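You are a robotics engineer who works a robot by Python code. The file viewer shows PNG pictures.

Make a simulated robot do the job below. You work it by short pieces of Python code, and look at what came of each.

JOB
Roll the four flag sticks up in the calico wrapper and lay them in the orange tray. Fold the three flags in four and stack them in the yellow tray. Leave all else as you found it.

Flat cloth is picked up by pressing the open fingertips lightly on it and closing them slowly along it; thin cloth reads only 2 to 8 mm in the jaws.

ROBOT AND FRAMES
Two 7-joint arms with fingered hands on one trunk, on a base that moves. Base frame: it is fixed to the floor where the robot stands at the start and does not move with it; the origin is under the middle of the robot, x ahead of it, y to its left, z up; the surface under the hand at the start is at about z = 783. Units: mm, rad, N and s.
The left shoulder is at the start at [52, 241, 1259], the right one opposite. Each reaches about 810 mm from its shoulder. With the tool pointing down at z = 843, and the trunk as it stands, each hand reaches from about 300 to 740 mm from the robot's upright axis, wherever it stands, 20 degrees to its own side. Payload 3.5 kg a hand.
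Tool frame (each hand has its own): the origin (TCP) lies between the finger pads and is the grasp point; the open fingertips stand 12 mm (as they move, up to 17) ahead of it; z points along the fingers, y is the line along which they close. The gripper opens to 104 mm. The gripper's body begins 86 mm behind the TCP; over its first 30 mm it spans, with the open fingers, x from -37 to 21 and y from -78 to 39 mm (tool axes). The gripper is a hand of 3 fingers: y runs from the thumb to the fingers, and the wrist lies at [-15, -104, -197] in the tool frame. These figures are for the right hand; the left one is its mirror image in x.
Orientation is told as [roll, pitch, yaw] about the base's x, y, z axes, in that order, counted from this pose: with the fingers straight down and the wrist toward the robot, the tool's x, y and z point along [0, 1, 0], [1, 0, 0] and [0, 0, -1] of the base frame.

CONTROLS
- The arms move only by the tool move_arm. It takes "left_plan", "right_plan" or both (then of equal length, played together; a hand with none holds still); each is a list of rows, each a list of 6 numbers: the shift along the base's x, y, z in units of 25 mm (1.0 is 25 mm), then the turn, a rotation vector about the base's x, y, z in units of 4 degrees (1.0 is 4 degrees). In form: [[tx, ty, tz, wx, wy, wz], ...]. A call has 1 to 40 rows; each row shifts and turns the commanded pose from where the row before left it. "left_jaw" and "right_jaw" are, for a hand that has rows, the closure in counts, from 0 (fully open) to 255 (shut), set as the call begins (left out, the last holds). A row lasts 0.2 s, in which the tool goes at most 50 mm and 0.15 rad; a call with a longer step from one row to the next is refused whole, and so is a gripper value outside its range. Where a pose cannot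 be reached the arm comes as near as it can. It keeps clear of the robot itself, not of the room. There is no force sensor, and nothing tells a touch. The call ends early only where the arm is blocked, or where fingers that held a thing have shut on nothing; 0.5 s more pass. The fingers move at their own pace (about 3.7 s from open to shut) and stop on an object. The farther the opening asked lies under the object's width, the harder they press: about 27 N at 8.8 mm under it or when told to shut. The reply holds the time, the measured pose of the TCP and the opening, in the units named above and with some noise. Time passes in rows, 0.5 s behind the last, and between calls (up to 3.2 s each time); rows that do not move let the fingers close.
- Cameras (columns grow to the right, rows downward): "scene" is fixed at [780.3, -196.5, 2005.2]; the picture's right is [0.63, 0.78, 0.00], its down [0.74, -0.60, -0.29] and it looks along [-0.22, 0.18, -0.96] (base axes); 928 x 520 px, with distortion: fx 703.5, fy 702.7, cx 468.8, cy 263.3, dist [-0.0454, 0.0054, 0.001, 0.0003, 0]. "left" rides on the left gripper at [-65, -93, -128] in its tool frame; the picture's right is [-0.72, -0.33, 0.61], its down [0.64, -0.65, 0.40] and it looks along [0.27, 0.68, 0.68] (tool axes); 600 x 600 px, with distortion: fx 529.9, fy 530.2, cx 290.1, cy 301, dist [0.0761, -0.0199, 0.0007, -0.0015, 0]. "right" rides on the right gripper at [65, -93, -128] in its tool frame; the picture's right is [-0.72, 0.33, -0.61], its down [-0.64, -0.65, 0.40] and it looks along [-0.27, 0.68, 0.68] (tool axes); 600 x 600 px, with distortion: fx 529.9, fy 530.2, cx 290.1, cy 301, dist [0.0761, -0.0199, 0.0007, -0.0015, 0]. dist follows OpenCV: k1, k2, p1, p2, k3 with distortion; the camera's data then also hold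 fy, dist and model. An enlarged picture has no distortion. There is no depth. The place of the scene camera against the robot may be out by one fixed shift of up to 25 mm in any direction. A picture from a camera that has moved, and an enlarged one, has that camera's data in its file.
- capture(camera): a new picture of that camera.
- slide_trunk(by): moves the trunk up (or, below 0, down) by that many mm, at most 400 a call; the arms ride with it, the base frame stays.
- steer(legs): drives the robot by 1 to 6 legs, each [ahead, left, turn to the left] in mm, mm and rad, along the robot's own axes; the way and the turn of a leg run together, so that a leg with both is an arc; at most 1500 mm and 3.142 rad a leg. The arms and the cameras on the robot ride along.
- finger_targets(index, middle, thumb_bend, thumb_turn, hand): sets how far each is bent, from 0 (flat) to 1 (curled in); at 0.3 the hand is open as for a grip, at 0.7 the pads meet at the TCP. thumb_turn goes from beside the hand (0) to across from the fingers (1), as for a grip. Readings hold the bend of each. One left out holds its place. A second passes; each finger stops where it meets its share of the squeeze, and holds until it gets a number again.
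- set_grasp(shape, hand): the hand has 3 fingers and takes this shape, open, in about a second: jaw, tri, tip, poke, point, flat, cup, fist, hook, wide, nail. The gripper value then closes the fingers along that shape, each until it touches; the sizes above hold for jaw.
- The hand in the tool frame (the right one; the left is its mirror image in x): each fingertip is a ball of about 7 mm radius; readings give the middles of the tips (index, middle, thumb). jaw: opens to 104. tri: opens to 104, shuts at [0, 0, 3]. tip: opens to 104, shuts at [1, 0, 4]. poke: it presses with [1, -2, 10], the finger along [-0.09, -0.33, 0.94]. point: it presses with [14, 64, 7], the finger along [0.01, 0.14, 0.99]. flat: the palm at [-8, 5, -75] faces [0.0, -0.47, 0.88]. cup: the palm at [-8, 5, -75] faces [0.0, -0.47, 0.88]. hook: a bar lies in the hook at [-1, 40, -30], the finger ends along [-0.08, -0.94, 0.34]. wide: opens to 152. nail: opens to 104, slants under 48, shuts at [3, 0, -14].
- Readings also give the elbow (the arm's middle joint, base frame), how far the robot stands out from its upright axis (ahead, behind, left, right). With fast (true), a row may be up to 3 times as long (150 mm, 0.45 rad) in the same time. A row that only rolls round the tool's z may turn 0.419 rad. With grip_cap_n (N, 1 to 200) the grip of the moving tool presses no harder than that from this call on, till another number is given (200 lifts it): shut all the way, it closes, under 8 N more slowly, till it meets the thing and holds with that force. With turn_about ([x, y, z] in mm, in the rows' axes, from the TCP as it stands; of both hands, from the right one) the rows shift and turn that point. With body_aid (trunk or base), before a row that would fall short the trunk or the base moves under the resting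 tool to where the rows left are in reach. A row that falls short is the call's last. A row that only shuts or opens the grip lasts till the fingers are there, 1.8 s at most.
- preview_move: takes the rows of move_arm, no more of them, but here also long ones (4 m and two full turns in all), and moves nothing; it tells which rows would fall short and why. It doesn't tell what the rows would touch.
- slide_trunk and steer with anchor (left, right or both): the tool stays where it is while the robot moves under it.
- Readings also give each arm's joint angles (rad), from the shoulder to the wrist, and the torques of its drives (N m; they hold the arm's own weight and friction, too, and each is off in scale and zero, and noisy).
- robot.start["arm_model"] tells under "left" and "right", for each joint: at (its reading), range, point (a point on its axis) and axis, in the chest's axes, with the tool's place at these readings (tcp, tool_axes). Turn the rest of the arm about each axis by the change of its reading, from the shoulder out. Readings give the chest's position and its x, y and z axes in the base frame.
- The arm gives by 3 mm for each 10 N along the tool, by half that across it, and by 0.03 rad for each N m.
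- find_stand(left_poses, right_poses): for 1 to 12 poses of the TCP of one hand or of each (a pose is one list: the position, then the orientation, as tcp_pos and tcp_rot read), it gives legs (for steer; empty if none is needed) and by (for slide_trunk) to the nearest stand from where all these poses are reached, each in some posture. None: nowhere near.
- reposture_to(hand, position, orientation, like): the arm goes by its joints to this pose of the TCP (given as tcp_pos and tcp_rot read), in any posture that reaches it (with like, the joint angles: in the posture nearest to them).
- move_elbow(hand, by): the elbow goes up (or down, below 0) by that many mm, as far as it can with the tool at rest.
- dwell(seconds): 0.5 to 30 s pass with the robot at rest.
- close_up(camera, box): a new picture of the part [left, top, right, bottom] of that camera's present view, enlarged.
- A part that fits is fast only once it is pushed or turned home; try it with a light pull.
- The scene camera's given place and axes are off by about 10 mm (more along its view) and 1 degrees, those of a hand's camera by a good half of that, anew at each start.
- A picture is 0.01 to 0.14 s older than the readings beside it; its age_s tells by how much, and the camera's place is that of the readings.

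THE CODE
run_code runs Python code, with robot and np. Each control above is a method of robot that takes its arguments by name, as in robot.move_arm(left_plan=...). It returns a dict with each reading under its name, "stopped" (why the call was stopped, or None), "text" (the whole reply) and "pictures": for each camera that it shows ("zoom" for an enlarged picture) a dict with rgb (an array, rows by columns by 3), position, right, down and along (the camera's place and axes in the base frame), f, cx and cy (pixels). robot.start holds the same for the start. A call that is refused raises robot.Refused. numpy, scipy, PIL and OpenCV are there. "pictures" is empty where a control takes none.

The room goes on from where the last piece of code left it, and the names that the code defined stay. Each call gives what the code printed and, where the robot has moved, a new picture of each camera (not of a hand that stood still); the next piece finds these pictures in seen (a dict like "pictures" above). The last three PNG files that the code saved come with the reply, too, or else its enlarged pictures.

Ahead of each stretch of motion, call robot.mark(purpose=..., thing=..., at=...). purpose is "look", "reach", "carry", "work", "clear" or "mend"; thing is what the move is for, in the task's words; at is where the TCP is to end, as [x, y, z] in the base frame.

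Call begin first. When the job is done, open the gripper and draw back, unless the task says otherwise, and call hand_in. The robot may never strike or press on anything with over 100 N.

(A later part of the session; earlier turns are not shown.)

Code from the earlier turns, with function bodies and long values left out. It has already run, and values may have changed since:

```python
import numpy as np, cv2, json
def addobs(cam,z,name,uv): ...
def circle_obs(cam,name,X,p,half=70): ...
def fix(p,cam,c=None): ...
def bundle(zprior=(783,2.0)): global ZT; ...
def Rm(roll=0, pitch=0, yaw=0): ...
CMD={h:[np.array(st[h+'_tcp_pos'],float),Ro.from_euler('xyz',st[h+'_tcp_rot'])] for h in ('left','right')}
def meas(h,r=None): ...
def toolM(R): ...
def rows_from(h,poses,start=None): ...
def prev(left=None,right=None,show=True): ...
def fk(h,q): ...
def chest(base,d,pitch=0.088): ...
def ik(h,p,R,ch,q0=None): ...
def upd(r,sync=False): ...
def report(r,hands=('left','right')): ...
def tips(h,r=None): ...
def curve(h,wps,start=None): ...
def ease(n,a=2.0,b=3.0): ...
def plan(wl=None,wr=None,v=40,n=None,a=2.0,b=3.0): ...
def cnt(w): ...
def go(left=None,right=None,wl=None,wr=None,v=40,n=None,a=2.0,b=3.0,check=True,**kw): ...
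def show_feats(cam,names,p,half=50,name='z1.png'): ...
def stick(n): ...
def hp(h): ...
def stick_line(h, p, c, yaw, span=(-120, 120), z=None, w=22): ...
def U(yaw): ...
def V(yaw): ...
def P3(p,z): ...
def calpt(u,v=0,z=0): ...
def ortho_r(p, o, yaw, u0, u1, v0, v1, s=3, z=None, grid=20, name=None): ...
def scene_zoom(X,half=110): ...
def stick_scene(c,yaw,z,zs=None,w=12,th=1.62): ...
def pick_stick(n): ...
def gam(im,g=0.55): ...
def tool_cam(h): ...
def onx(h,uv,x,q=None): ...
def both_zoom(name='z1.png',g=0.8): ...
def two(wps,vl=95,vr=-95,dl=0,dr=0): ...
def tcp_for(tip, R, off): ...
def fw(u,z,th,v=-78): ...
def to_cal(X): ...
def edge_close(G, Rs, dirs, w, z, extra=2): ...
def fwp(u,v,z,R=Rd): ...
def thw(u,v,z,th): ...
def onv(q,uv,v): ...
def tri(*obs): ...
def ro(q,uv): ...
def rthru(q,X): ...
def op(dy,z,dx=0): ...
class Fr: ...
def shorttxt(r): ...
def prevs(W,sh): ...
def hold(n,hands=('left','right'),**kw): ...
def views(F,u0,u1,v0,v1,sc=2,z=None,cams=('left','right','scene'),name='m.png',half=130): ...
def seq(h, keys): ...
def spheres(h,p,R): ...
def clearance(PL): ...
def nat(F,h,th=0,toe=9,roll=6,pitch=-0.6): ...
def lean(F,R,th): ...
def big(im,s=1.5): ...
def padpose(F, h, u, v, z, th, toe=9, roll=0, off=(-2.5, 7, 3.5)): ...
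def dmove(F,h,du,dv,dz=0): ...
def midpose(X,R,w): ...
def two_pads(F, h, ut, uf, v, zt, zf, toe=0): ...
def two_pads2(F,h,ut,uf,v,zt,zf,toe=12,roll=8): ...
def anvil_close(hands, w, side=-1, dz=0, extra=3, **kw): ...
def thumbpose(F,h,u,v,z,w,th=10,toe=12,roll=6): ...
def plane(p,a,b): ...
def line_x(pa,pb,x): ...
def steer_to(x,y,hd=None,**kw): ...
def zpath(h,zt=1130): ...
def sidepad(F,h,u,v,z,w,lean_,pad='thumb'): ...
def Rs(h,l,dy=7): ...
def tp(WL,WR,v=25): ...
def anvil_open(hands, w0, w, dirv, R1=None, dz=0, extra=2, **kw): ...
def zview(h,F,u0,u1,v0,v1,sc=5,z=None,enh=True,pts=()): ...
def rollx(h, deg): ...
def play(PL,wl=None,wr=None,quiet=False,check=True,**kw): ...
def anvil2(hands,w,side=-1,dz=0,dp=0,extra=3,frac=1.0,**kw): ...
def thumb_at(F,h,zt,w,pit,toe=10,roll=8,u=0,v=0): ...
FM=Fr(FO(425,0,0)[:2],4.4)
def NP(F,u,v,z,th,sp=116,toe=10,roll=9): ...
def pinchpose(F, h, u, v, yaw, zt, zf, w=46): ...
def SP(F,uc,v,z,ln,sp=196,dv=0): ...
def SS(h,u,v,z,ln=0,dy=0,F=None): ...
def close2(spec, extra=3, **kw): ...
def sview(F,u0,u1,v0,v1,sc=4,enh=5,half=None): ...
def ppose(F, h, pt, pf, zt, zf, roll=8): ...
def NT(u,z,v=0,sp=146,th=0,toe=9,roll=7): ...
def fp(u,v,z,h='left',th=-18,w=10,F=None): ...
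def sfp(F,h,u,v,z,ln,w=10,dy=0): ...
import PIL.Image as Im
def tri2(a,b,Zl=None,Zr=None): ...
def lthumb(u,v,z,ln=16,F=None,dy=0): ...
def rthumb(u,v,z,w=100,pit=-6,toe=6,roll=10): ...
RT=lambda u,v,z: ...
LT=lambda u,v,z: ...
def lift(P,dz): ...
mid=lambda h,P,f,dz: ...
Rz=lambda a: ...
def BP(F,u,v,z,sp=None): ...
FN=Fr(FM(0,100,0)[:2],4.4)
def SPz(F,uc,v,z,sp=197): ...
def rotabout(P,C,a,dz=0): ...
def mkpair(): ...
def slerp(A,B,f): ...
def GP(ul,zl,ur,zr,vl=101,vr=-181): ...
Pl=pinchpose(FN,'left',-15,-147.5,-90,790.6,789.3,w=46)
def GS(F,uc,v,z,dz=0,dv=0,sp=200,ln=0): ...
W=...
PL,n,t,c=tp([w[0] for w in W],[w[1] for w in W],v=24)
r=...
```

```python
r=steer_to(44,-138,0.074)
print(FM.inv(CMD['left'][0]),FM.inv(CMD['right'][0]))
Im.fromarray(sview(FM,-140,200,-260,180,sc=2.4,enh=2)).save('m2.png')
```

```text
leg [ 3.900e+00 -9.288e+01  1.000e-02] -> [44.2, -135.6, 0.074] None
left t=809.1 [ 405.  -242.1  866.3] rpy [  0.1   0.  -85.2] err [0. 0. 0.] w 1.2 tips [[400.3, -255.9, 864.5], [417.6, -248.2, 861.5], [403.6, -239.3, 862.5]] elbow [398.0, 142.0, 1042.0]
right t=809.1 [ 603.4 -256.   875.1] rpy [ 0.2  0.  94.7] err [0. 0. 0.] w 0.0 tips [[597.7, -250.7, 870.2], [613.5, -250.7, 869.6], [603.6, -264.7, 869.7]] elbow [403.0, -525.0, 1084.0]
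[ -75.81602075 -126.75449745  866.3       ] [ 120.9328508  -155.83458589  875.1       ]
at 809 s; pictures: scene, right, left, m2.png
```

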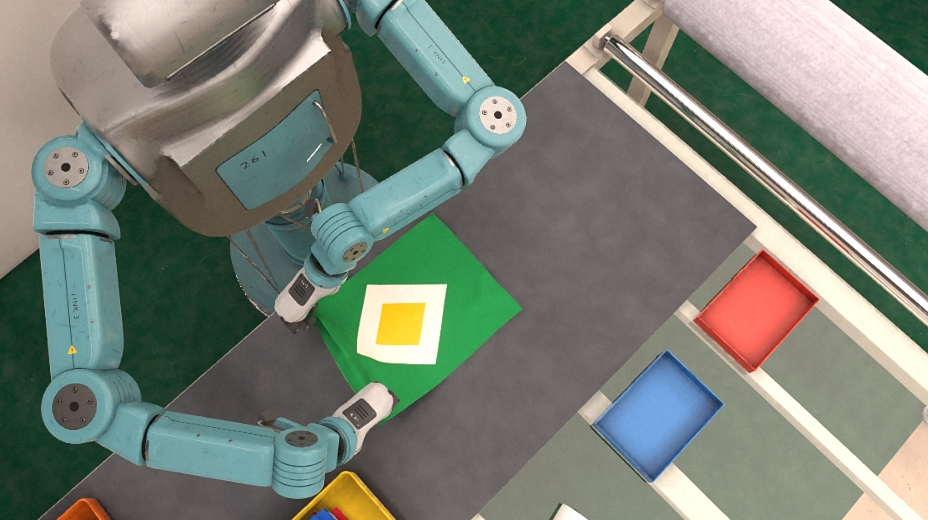

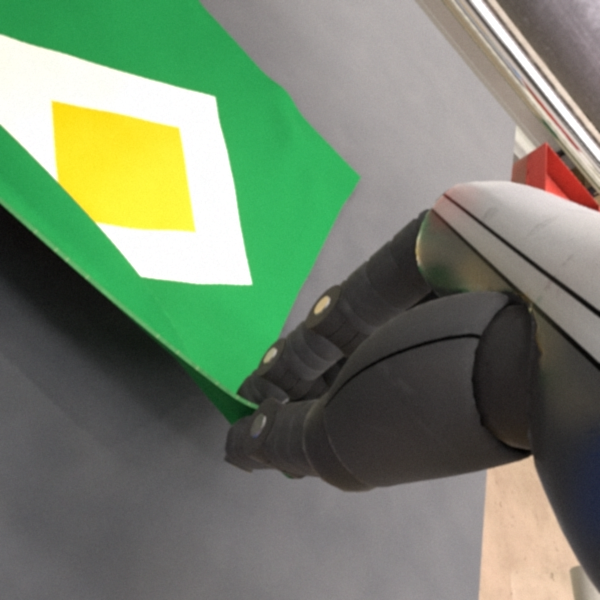

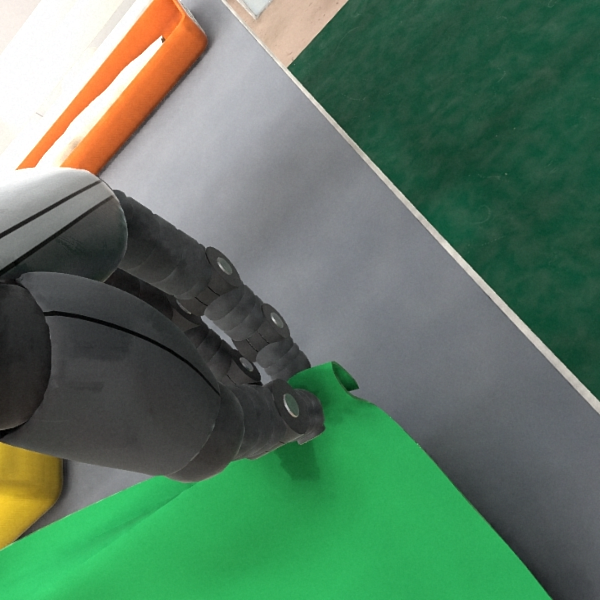

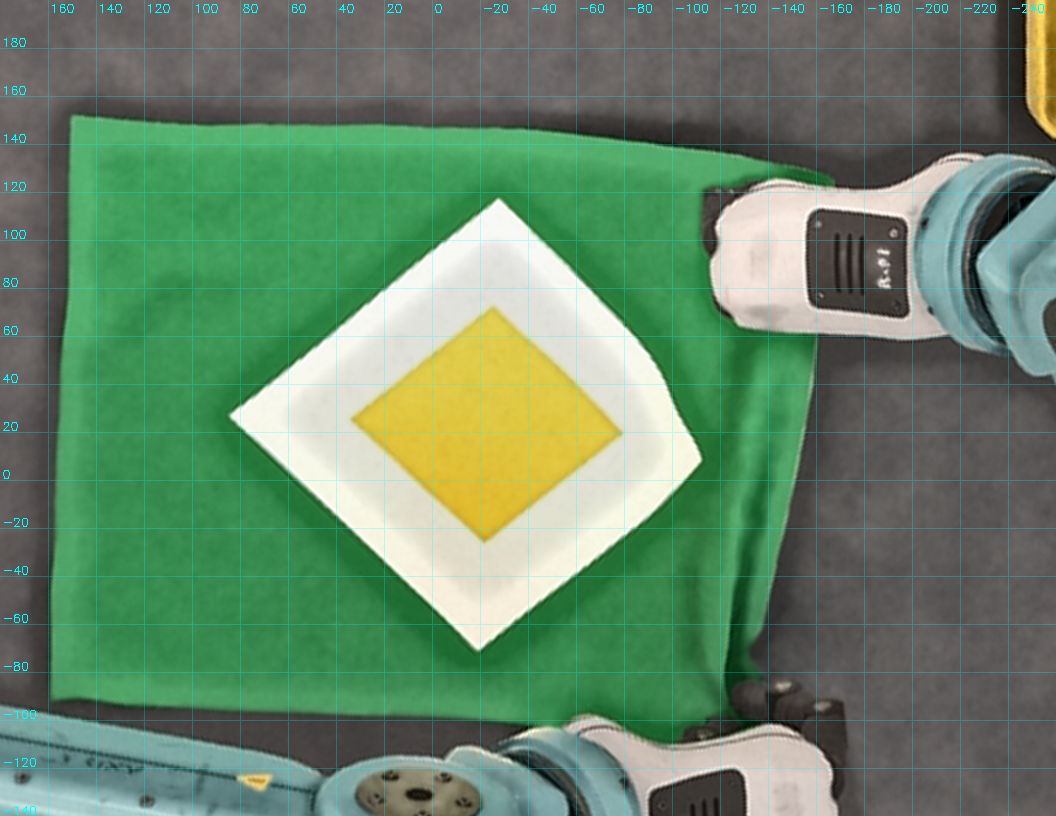

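```python
RL=Rz(-2)*FM.side('left',0,0); RR=Rz(-2)*FM.side('right',0,0)
WL=[(FM(-80,-138,830),RL),(FM(-81,-141,810),RL),(FM(-81,-139,794.4),RL)]
WR=[(FM(119,-174,836),RR),(FM(118,-181,812),RR),(FM(118,-181,797),RR)]
PL,n,t,c=tp(WL,WR,v=15); print(n,t,c)
r=play(PL)
for h in ('left','right'): print(r[h+'_fingertips'],[FM.inv(t).round(1) for t in tips(h)])
Pl2=pinchpose(FM,'left',-82,-163,-92,790.6,788.6,w=50)
Pr2=(FM(117.5,-194,797.5),RR)
PL={'left':seq('left',[(9,*Pl2),(2,*Pl2)]),'right':seq('right',[(5,*Pr2),(6,*Pr2)])}
r=play(PL,wl=50,wr=28)
for h in ('left','right'): print(r[h+'_fingertips'],[FM.inv(t).round(1) for t in tips(h)])
ims=[zview('left',FM,-120,0,-220,-100,sc=5,z=785,enh=False),zview('right',FM,30,150,-230,-110,sc=5,z=785,enh=False),sview(FM,-125,175,-230,170,sc=2,enh=2)]
Im.fromarray(np.hstack([i[:600] for i in ims])).save('m2.png')
```

```text
9 OK 119
left t=811.2 [ 402.4 -255.6  796.8] rpy [  0.1   0.2 -87.7] err [ 1.6 -0.9  2.4] w 1.2 tips [[397.1, -269.2, 794.9], [414.7, -262.2, 792.0], [401.1, -252.7, 793.0]] elbow [385.0, 127.0, 1006.0]
right t=811.2 [ 600.9 -280.6  798.4] rpy [ 0.3 -0.2 92.5] err [-1.5  0.7  1.4] w 0.0 tips [[595.4, -275.1, 793.5], [611.2, -275.6, 792.9], [600.7, -289.3, 793.0]] elbow [389.0, -531.0, 1048.0]
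[[-5.8, 13.4, 1.8], [12.0, 7.1, 4.8], [-1.2, -2.9, 3.8]] [array([ -85.7, -153.2,  794.9]), array([ -67.7, -147.5,  792. ]), array([ -80.5, -137.1,  793. ])]
[[5.2, 5.7, 4.9], [-10.5, 4.5, 5.5], [0.5, -8.7, 5.4]] [array([ 111.5, -174.3,  793.5]), array([ 127.2, -176. ,  792.9]), array([ 115.7, -188.8,  793. ])]
left t=813.6 [ 401.3 -279.7  796.5] rpy [ -0.2   1.3 -87.7] err [-0.3 -1.   3.2] w 49.8 tips [[396.4, -312.0, 791.3], [413.5, -311.8, 792.4], [401.0, -246.8, 794.4]] elbow [385.0, 99.0, 1007.0]
right t=813.6 [ 603.2 -294.6  797.4] rpy [ 0.  -0.1 92.4] err [ 0.3 -0.3 -0.1] w 28.6 tips [[596.3, -273.6, 793.5], [613.4, -272.0, 792.9], [603.1, -316.4, 794.5]] elbow [385.0, -537.0, 1048.0]
[[-6.2, 32.2, 4.5], [10.9, 32.6, 3.3], [1.0, -32.8, 2.9]] [array([ -89.8, -195.8,  791.3]), array([ -72.7, -196.9,  792.4]), array([ -80.2, -131.2,  794.4])]
[[6.0, 21.3, 3.9], [-11.1, 22.1, 4.5], [1.0, -21.8, 2.9]] [array([ 112.5, -172.8,  793.5]), array([ 129.6, -172.6,  792.9]), array([ 116. , -216.1,  794.5])]
at 814 s; pictures: scene, right, left, m2.png
```

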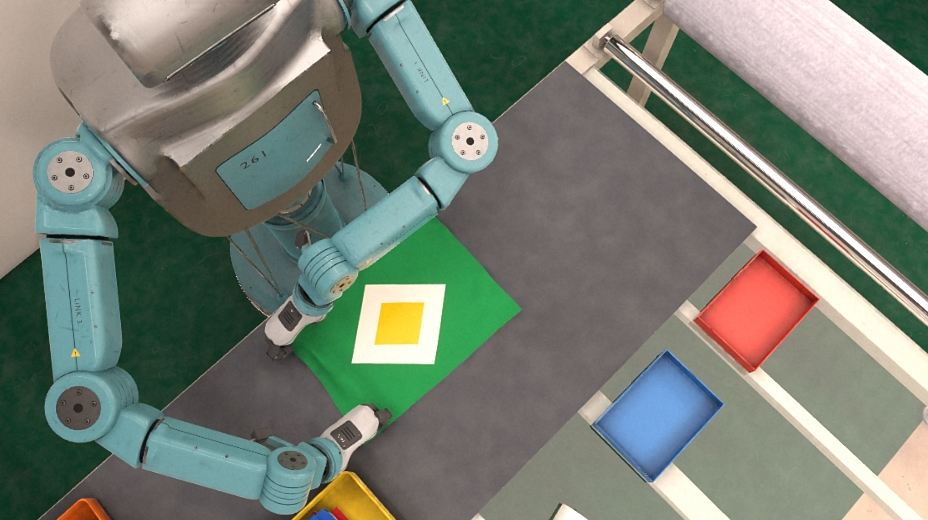

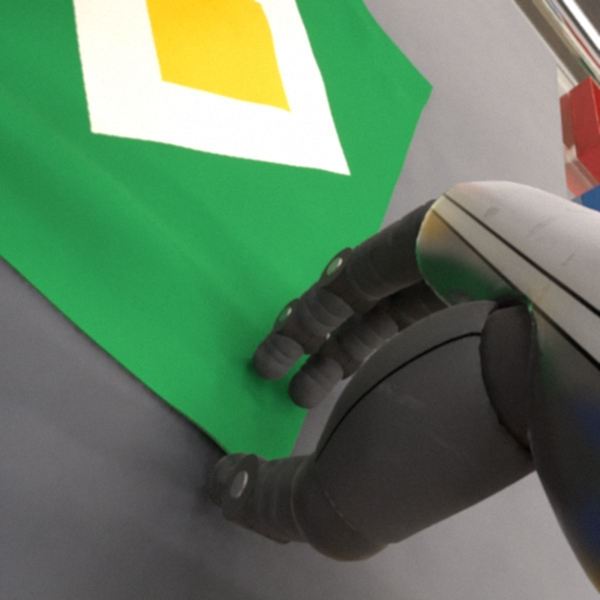

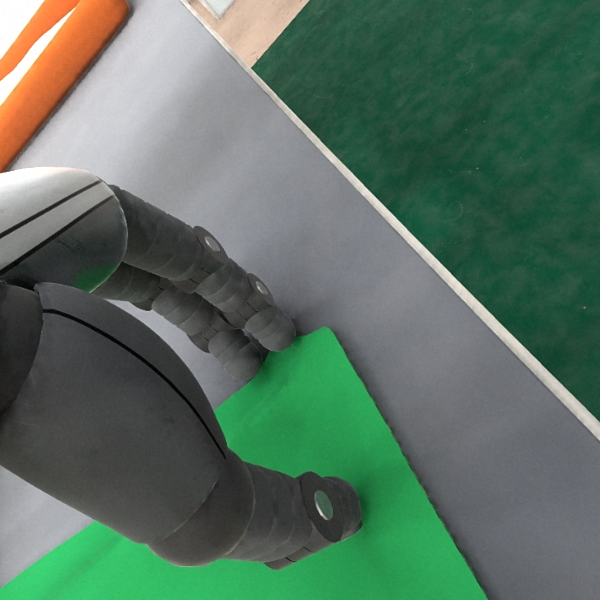

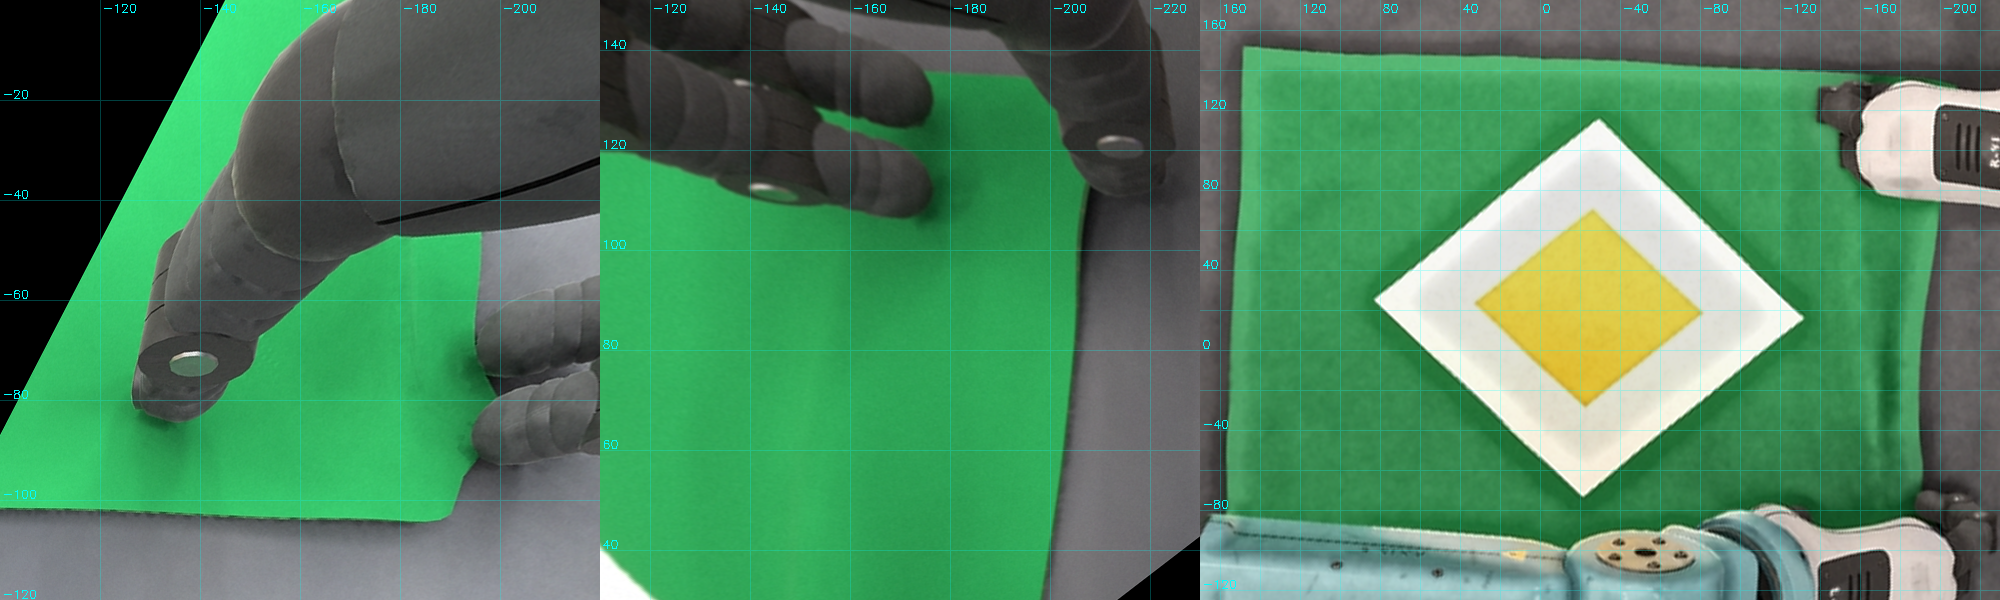

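```python
Pl=pinchpose(FM,'left',-78,-17.5,-92.3,790.7,789.3,w=46); Pr=pinchpose(FM,'right',121,-21,87.7,789.7,789.2,w=46)
robot.mark(purpose='reach',thing='green flag: middle line',at=[float(x) for x in Pr[0]])
cl,cr=tuple(CMD['left']),tuple(CMD['right'])
WL=[lift(cl,16),(FM(-80,-100,833),Pl[1]),lift(Pl,25)]; WR=[lift(cr,14),(FM(119,-115,833),Pr[1]),lift(Pr,25)]
PL,n,t,c=tp(WL,WR,v=26); print(n,t,c)
r=play(PL,wl=46,wr=46)
ims=[zview('left',FM,-120,20,-110,30,sc=4.4,z=784.5,enh=False),zview('right',FM,20,160,-70,70,sc=4.4,z=784.5,enh=False),sview(FM,-130,178,-230,170,sc=2,enh=2)]
Im.fromarray(np.hstack([i[:615] for i in ims])).save('m2.png')
```

```text
10 OK 97
left t=816.0 [ 394.1 -134.   819. ] rpy [  0.    0.8 -87.7] err [-0.3 -0.7  0.3] w 45.6 tips [[389.7, -164.5, 814.8], [405.9, -163.8, 815.6], [393.4, -102.6, 816.8]] elbow [360.0, 244.0, 1024.0]
right t=816.0 [ 593.3 -121.9  818.5] rpy [ 0.1  0.  91.9] err [ 0.2 -0.3  0.3] w 44.8 tips [[586.2, -92.5, 814.2], [603.7, -91.7, 814.9], [594.6, -153.0, 816.0]] elbow [433.0, -437.0, 1053.0]
at 816 s; pictures: scene, right, left
```

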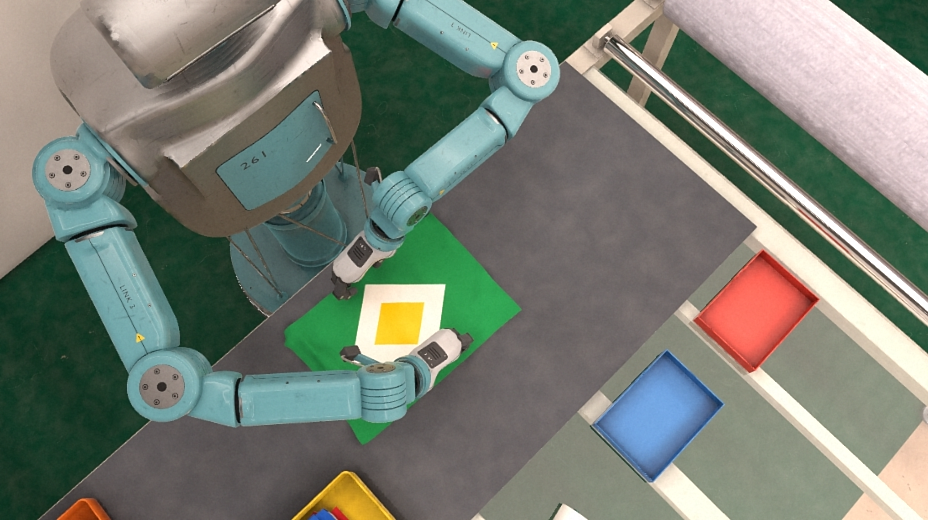

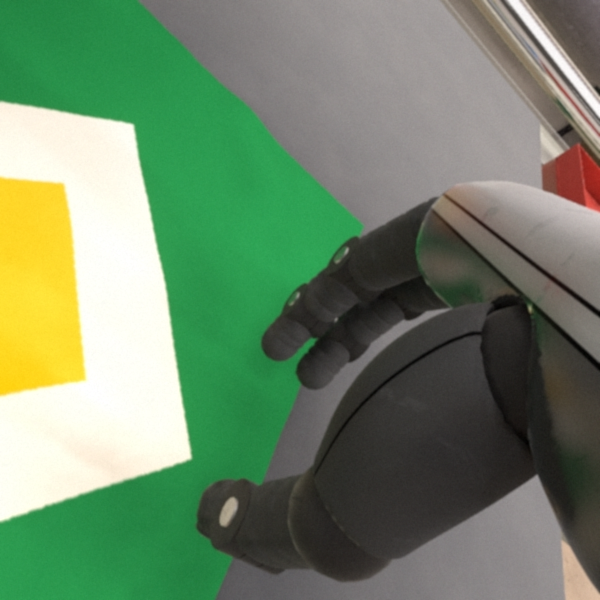

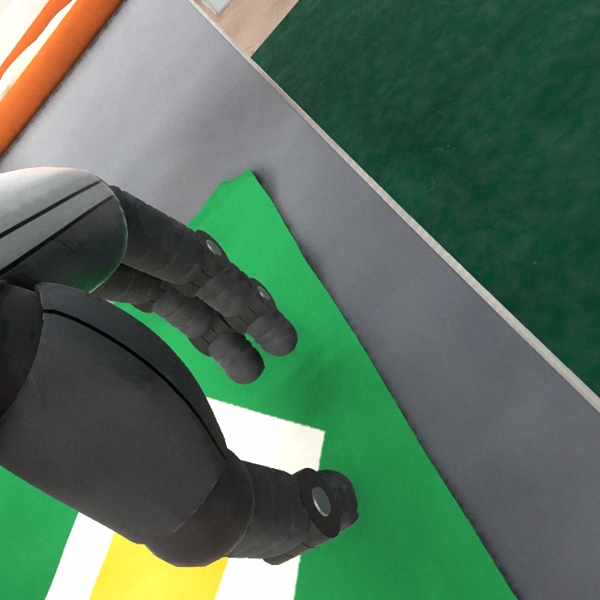

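```python
import inspect
print(Pl,Pr)
r=robot.capture(camera='scene')
print(r['text'][:1500])
```

```text
(array([ 394.44055861, -133.33505539,  793.7       ]), Rotation.from_matrix(array([[ 3.66376514e-02,  9.99328394e-01,  6.66249249e-04],
                            [-9.99163202e-01,  3.66437087e-02, -1.81696072e-02],
                            [-1.81818182e-02,  0.00000000e+00,  9.99834697e-01]]))) (array([ 593.12257291, -121.55765342,  793.15      ]), Rotation.from_matrix(array([[-3.66435085e-02, -9.99328394e-01, -1.21136227e-04],
                            [ 9.99322933e-01, -3.66437087e-02,  3.30356494e-03],
                            [-3.30578512e-03,  0.00000000e+00,  9.99994536e-01]])))
taken
at 816 s; pictures: none, as the robot has not moved
```

```python
im=sview(FM,-150,190,-260,220,sc=2.5,enh=3)
Im.fromarray(im).save('a.png')
q=robot.capture(camera='scene')['pictures']['scene']
Im.fromarray(q['rgb']).save('b.png')
print(tips('left'),tips('right'))
```

```text
[[ 389.71168786 -164.54259789  814.7747863 ]
 [ 405.8953286  -163.80934729  815.57610785]
 [ 393.44892436 -102.56769478  816.83984044]] [[ 586.21213106  -92.51910555  814.21220859]
 [ 603.69720995  -91.73821295  814.87720722]
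 [ 594.62728131 -152.97306469  815.999405  ]]
at 816 s; pictures: a.png, b.png
```

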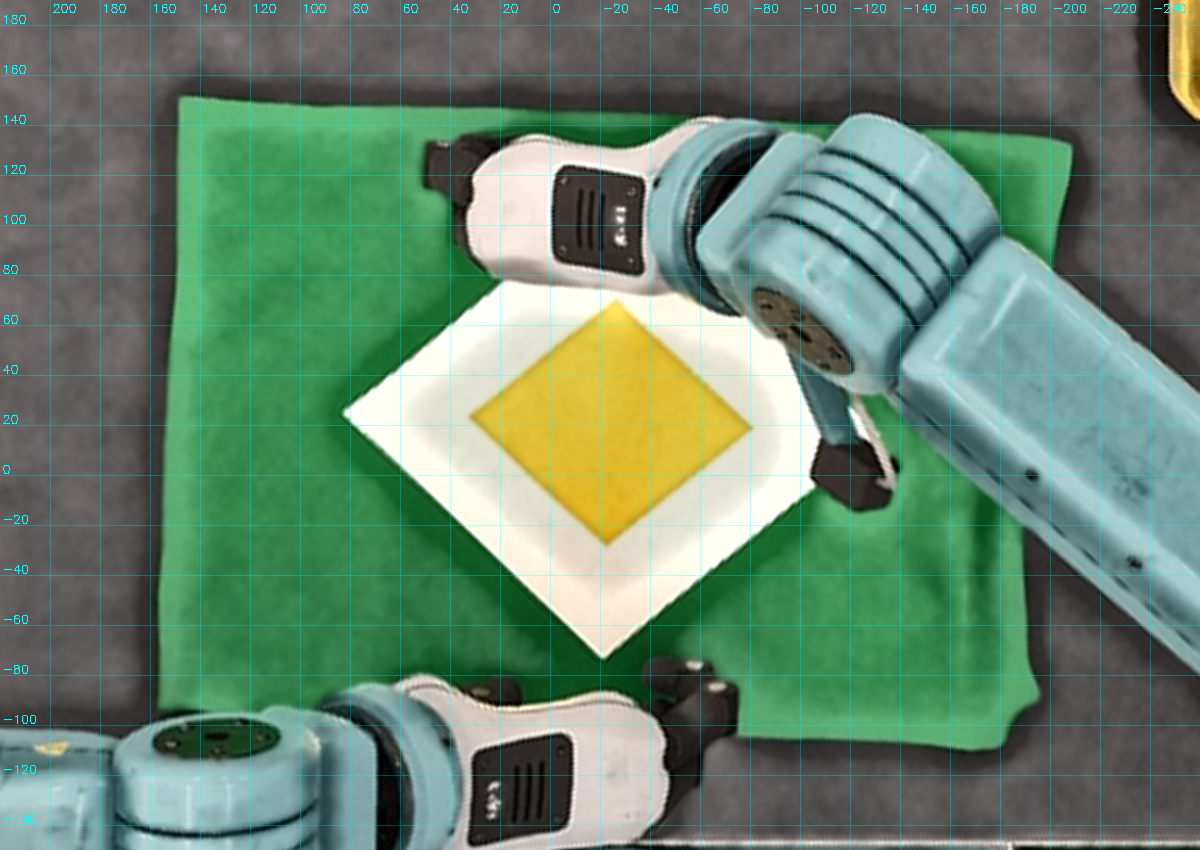

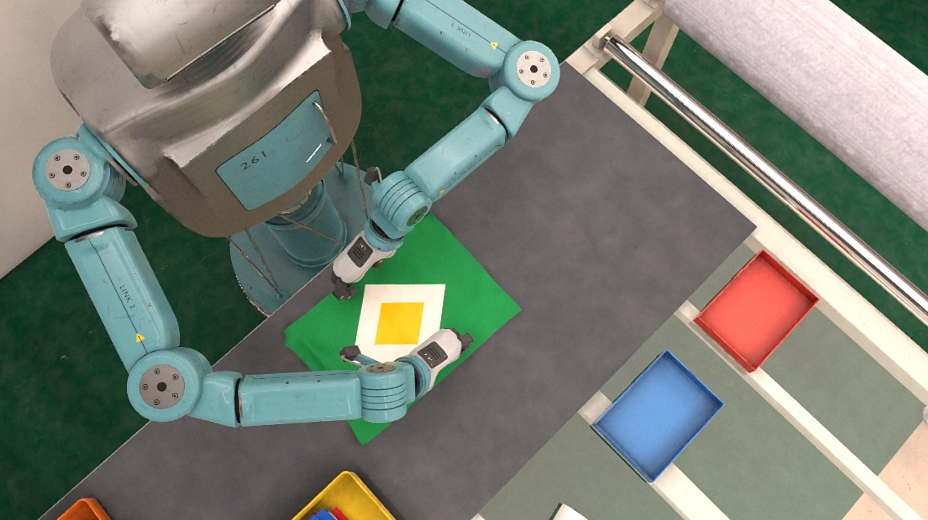

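```python
robot.mark(purpose='reach',thing='green flag',at=[float(x) for x in Pr[0]])
r=go(left=[Pl],right=[Pr],v=14)
print(tips('left'),tips('right'))
```

```text
left t=816.9 [ 394.7 -135.   796.4] rpy [  0.1   0.6 -87.8] err [ 0.3 -1.7  2.7] w 45.6 tips [[389.9, -164.3, 792.1], [406.5, -164.8, 793.1], [394.1, -103.6, 794.1]] elbow [355.0, 242.0, 1012.0]
right t=816.9 [ 593.3 -122.1  794.7] rpy [ 0.  -0.2 91.9] err [ 0.2 -0.5  1.5] w 44.8 tips [[586.2, -92.7, 790.5], [603.7, -91.9, 791.2], [594.6, -153.2, 792.1]] elbow [429.0, -433.0, 1040.0]
[[ 389.93935544 -164.26077808  792.06835717]
 [ 406.47188982 -164.83125679  793.08809292]
 [ 394.08580923 -103.57348796  794.14675546]] [[ 586.22015099  -92.70186665  790.51843408]
 [ 603.70395863  -91.92381942  791.21922848]
 [ 594.63193891 -153.16265555  792.07562033]]
at 817 s; pictures: scene, right, left
```

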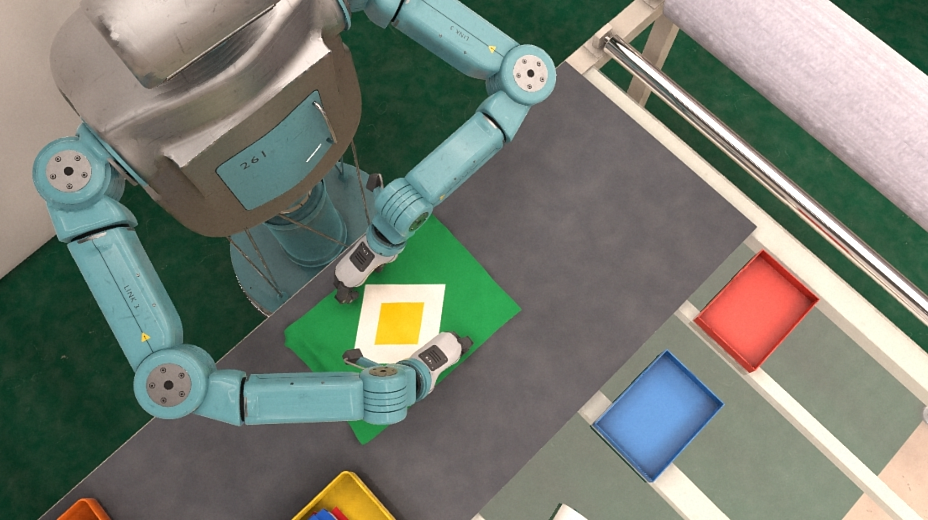

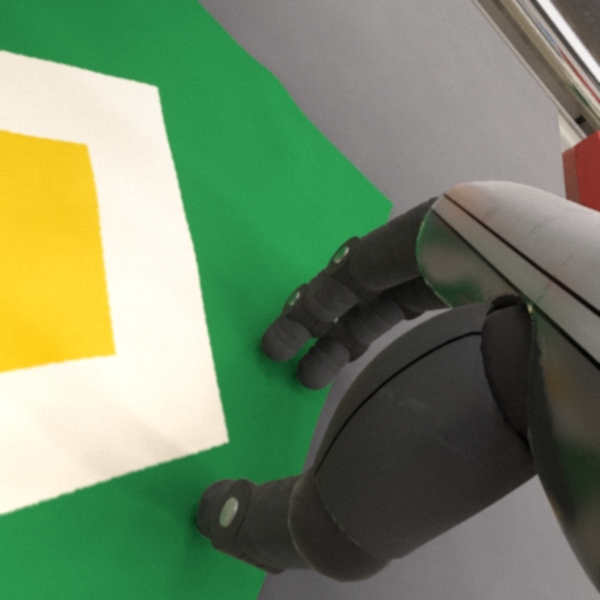

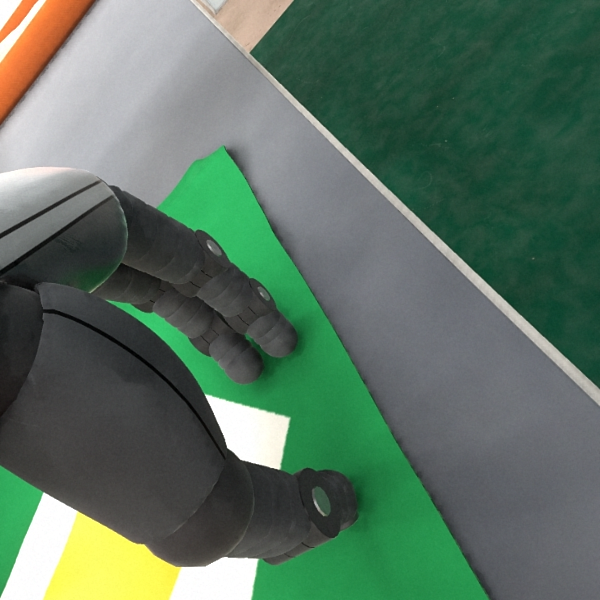

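```python
r=close2({'left':(46,0,0.5,0,0),'right':(46,0,0,-0.5,-0.5)},grip_cap_n=15)
im=sview(FM,-150,190,-260,220,sc=2.5,enh=3)
Im.fromarray(im).save('a.png')
```

```text
left t=819.6 [ 395.6 -135.3  796.9] rpy [  0.2   0.7 -87.7] err [ 1.2 -2.   2.7] w 0.0 tips [[385.6, -133.7, 793.1], [405.9, -138.6, 791.7], [397.7, -127.5, 792.5]] elbow [356.0, 242.0, 1012.0]
right t=819.6 [ 594.1 -122.   794.9] rpy [-0.2 -0.2 91.8] err [ 1.  -0.4  1.7] w 0.0 tips [[584.1, -123.4, 791.5], [603.5, -118.6, 790.5], [592.5, -136.0, 791.7]] elbow [429.0, -433.0, 1039.0]
at 820 s; pictures: scene, right, left, a.png
```

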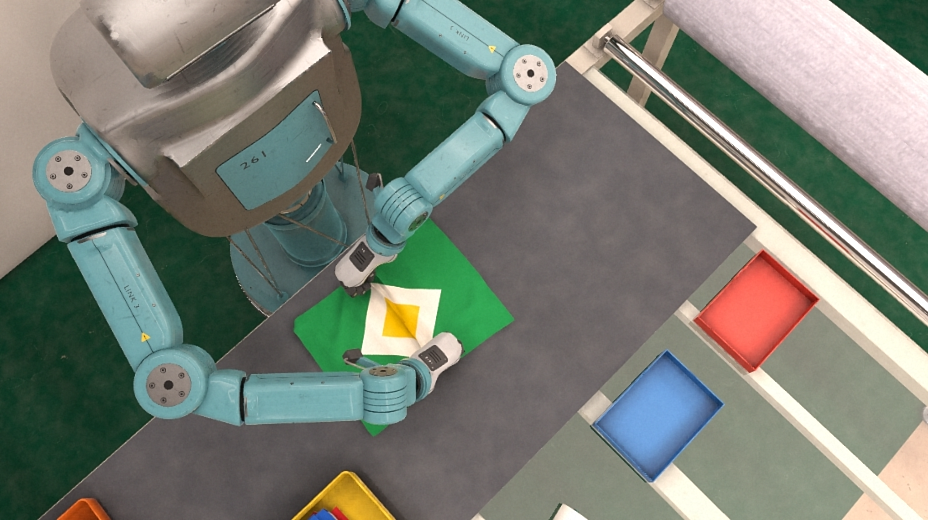

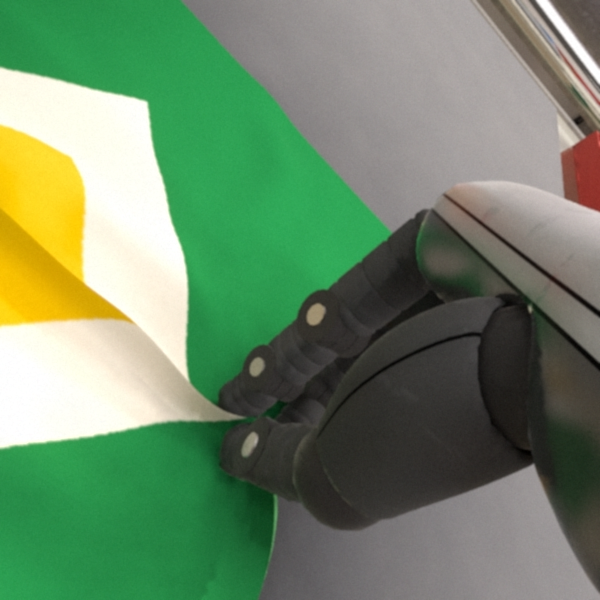

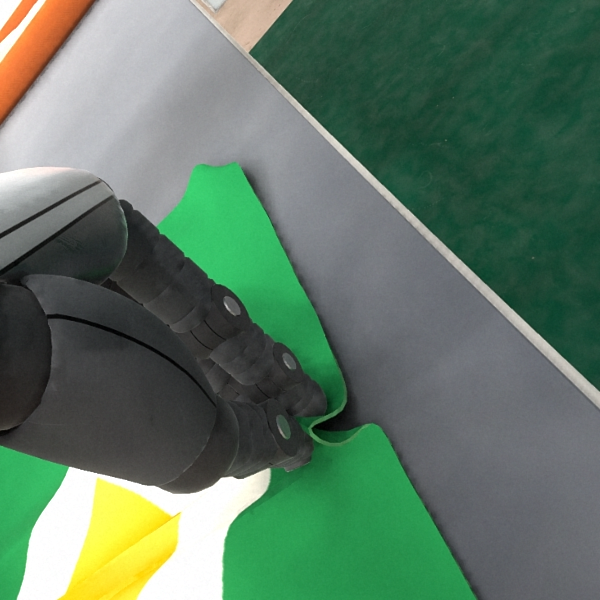

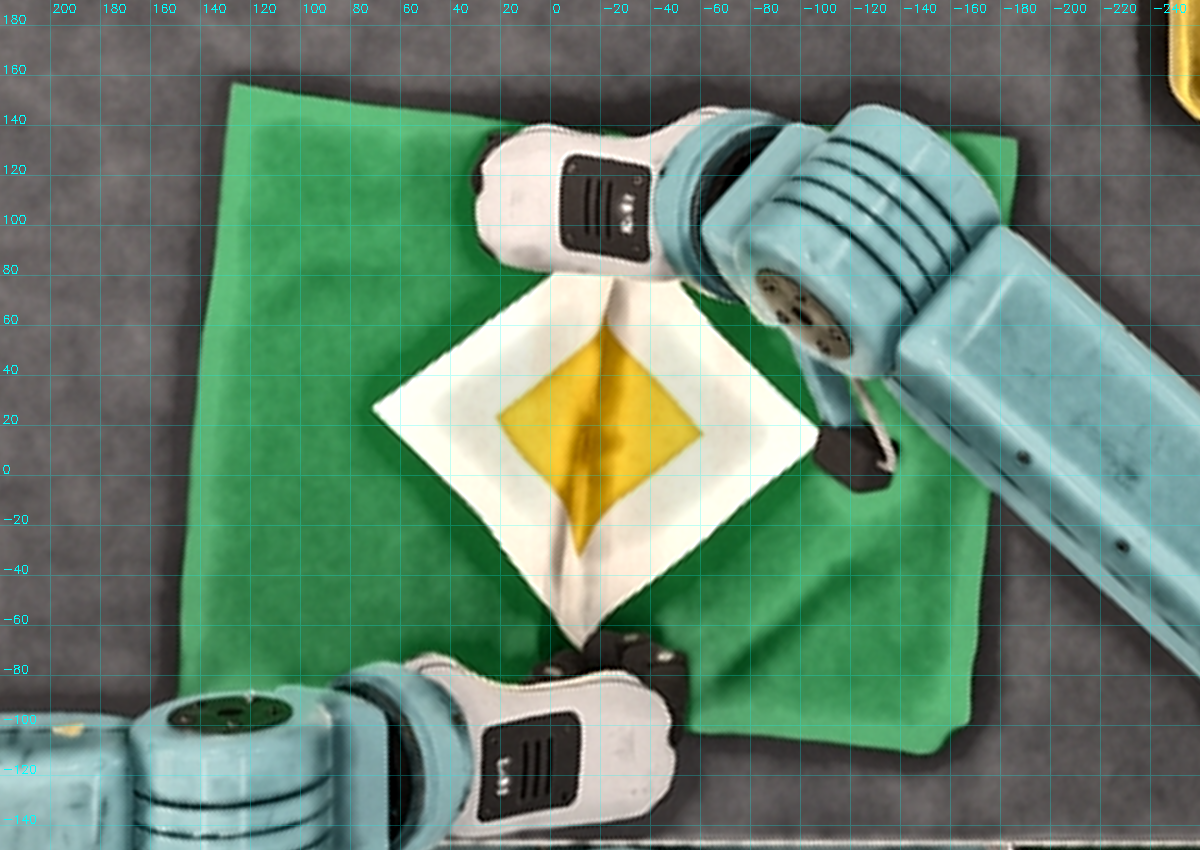

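```python
robot.mark(purpose='work',thing='green flag, first fold',at=[float(x) for x in CMD['right'][0]+[0,0,50]])
PL={h:seq(h,[(2,CMD[h][0]+[0,0,5],CMD[h][1]),(2,CMD[h][0]+[0,0,18],CMD[h][1]),(3,CMD[h][0]+[0,0,55],CMD[h][1])]) for h in ('left','right')}
r=play(PL)
im=sview(FM,-150,190,-260,220,sc=2.5,enh=3)
Im.fromarray(im).save('a.png')
```

```text
left t=822.7 [ 395.  -133.6  849.7] rpy [  0.    0.9 -87.7] err [ 0.6 -0.3  0.5] w 0.0 tips [[388.0, -131.9, 846.8], [407.1, -136.0, 843.4], [400.1, -125.5, 846.6]] elbow [366.0, 245.0, 1042.0]
right t=822.7 [ 592.9 -121.   848.3] rpy [ 0.  -0.2 91.9] err [-0.2  0.6  0.1] w 0.0 tips [[582.9, -122.4, 844.9], [603.9, -122.5, 846.2], [592.1, -132.2, 844.5]] elbow [435.0, -442.0, 1068.0]
at 823 s; pictures: scene, right, left, a.png
```

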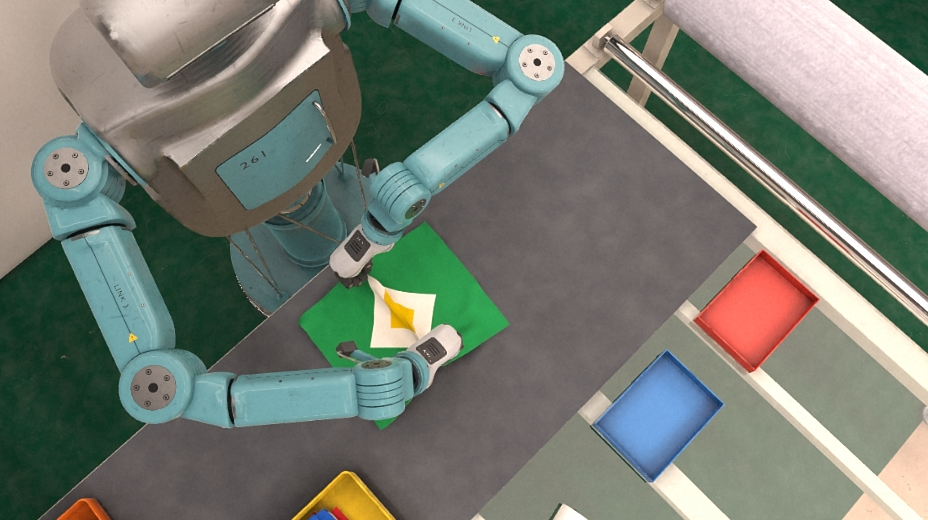

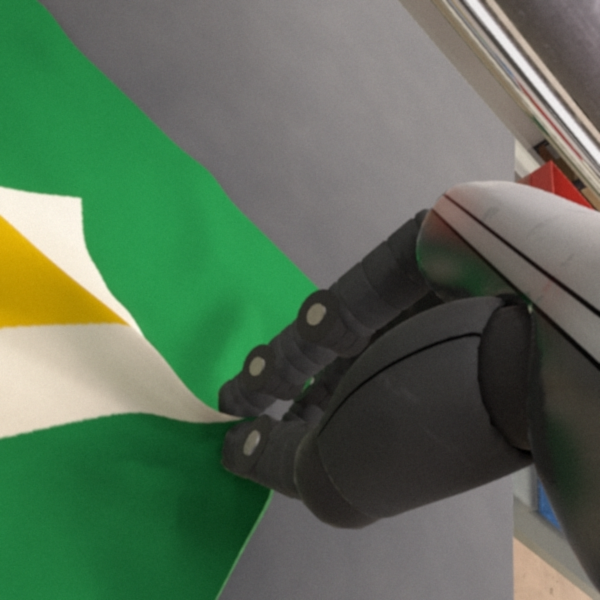

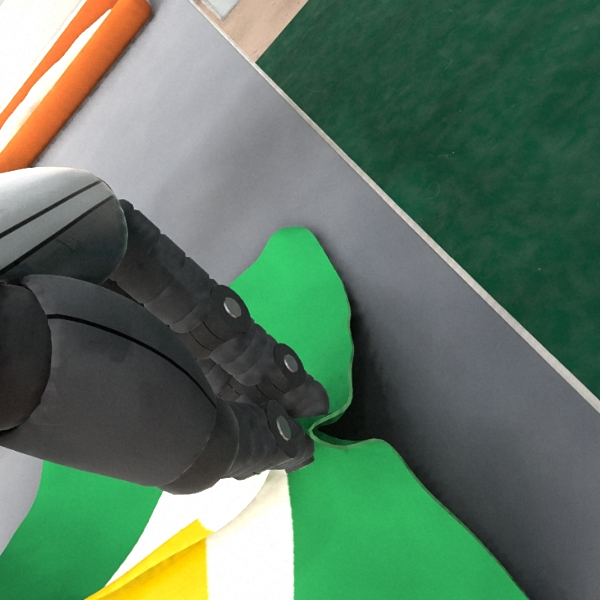

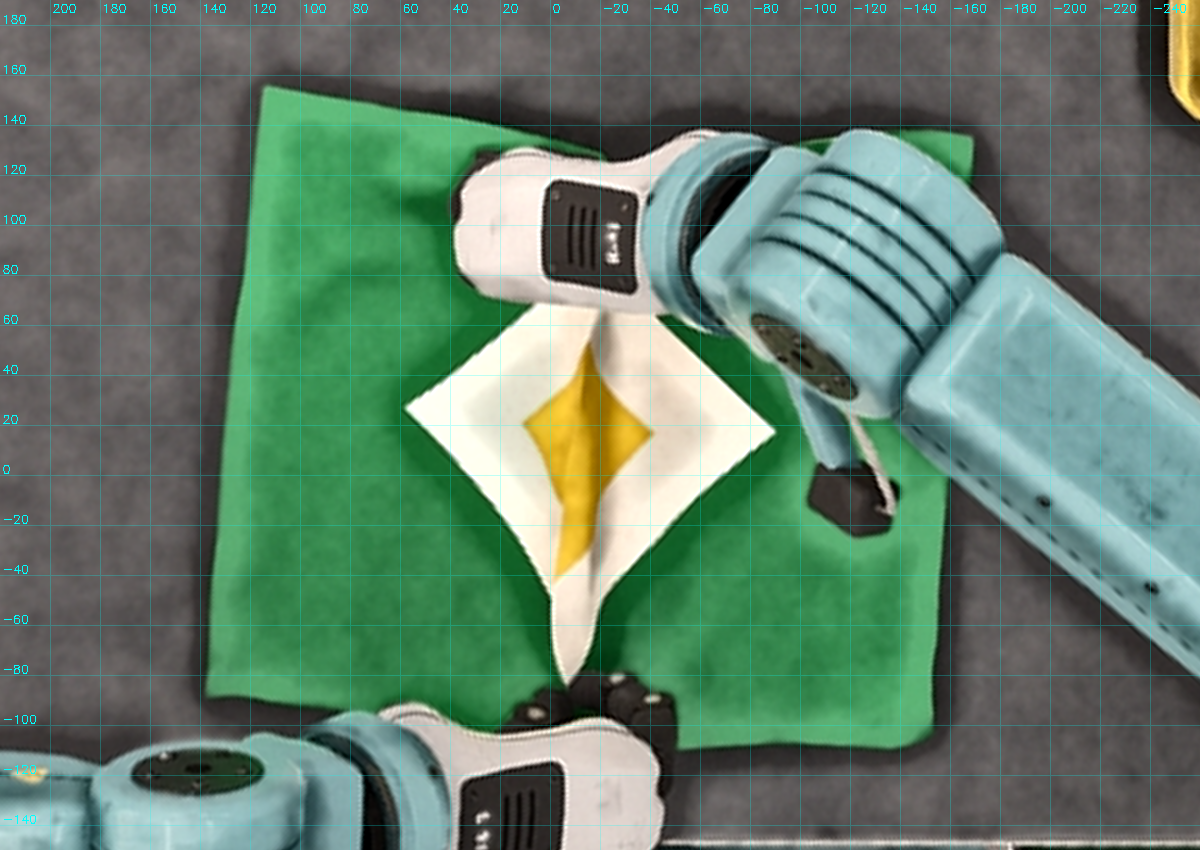

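```python
W=[SP(FM,21,-20,930,0,199,dv=0),SP(FM,21,30,985,0,199,dv=2),SP(FM,21,100,985,0,199,dv=3)]
PL,n,t,mc=tp([w[0] for w in W],[w[1] for w in W],v=25)
print(n,t,mc)
W2=[SP(FM,21,84,957,-4,199,dv=3),SP(FM,21,0,890,-10,199,dv=3),SP(FM,21,-65,835,-14,199,dv=3),SP(FM,21,-104,802,-16,199,dv=3)]
if t=='OK' and mc>5:
    robot.mark(purpose='work',thing='green flag, first fold',at=[float(x) for x in W[-1][1][0]])
    r=play(PL)
    im=sview(FM,-200,190,-200,280,sc=2.5,enh=3)
    Im.fromarray(im).save('a.png')
```

```text
12 OK 98
left t=825.5 [385.7 -17.9 985.4] rpy [  0.2   0.2 -85.7] err [ 0.7 -0.2  0.4] w 0.0 tips [[378.7, -16.5, 982.5], [397.9, -20.0, 979.1], [390.5, -9.7, 982.2]] elbow [305.0, 343.0, 1110.9]
right t=825.5 [582.8   1.2 984.6] rpy [-0.1 -0.2 94.4] err [-0.4  0.7 -0.4] w 0.0 tips [[572.9, -0.7, 981.2], [593.8, 0.2, 982.5], [582.1, -9.0, 981.6]] elbow [449.0, -332.0, 1146.0]
at 826 s; pictures: scene, right, left, a.png
```

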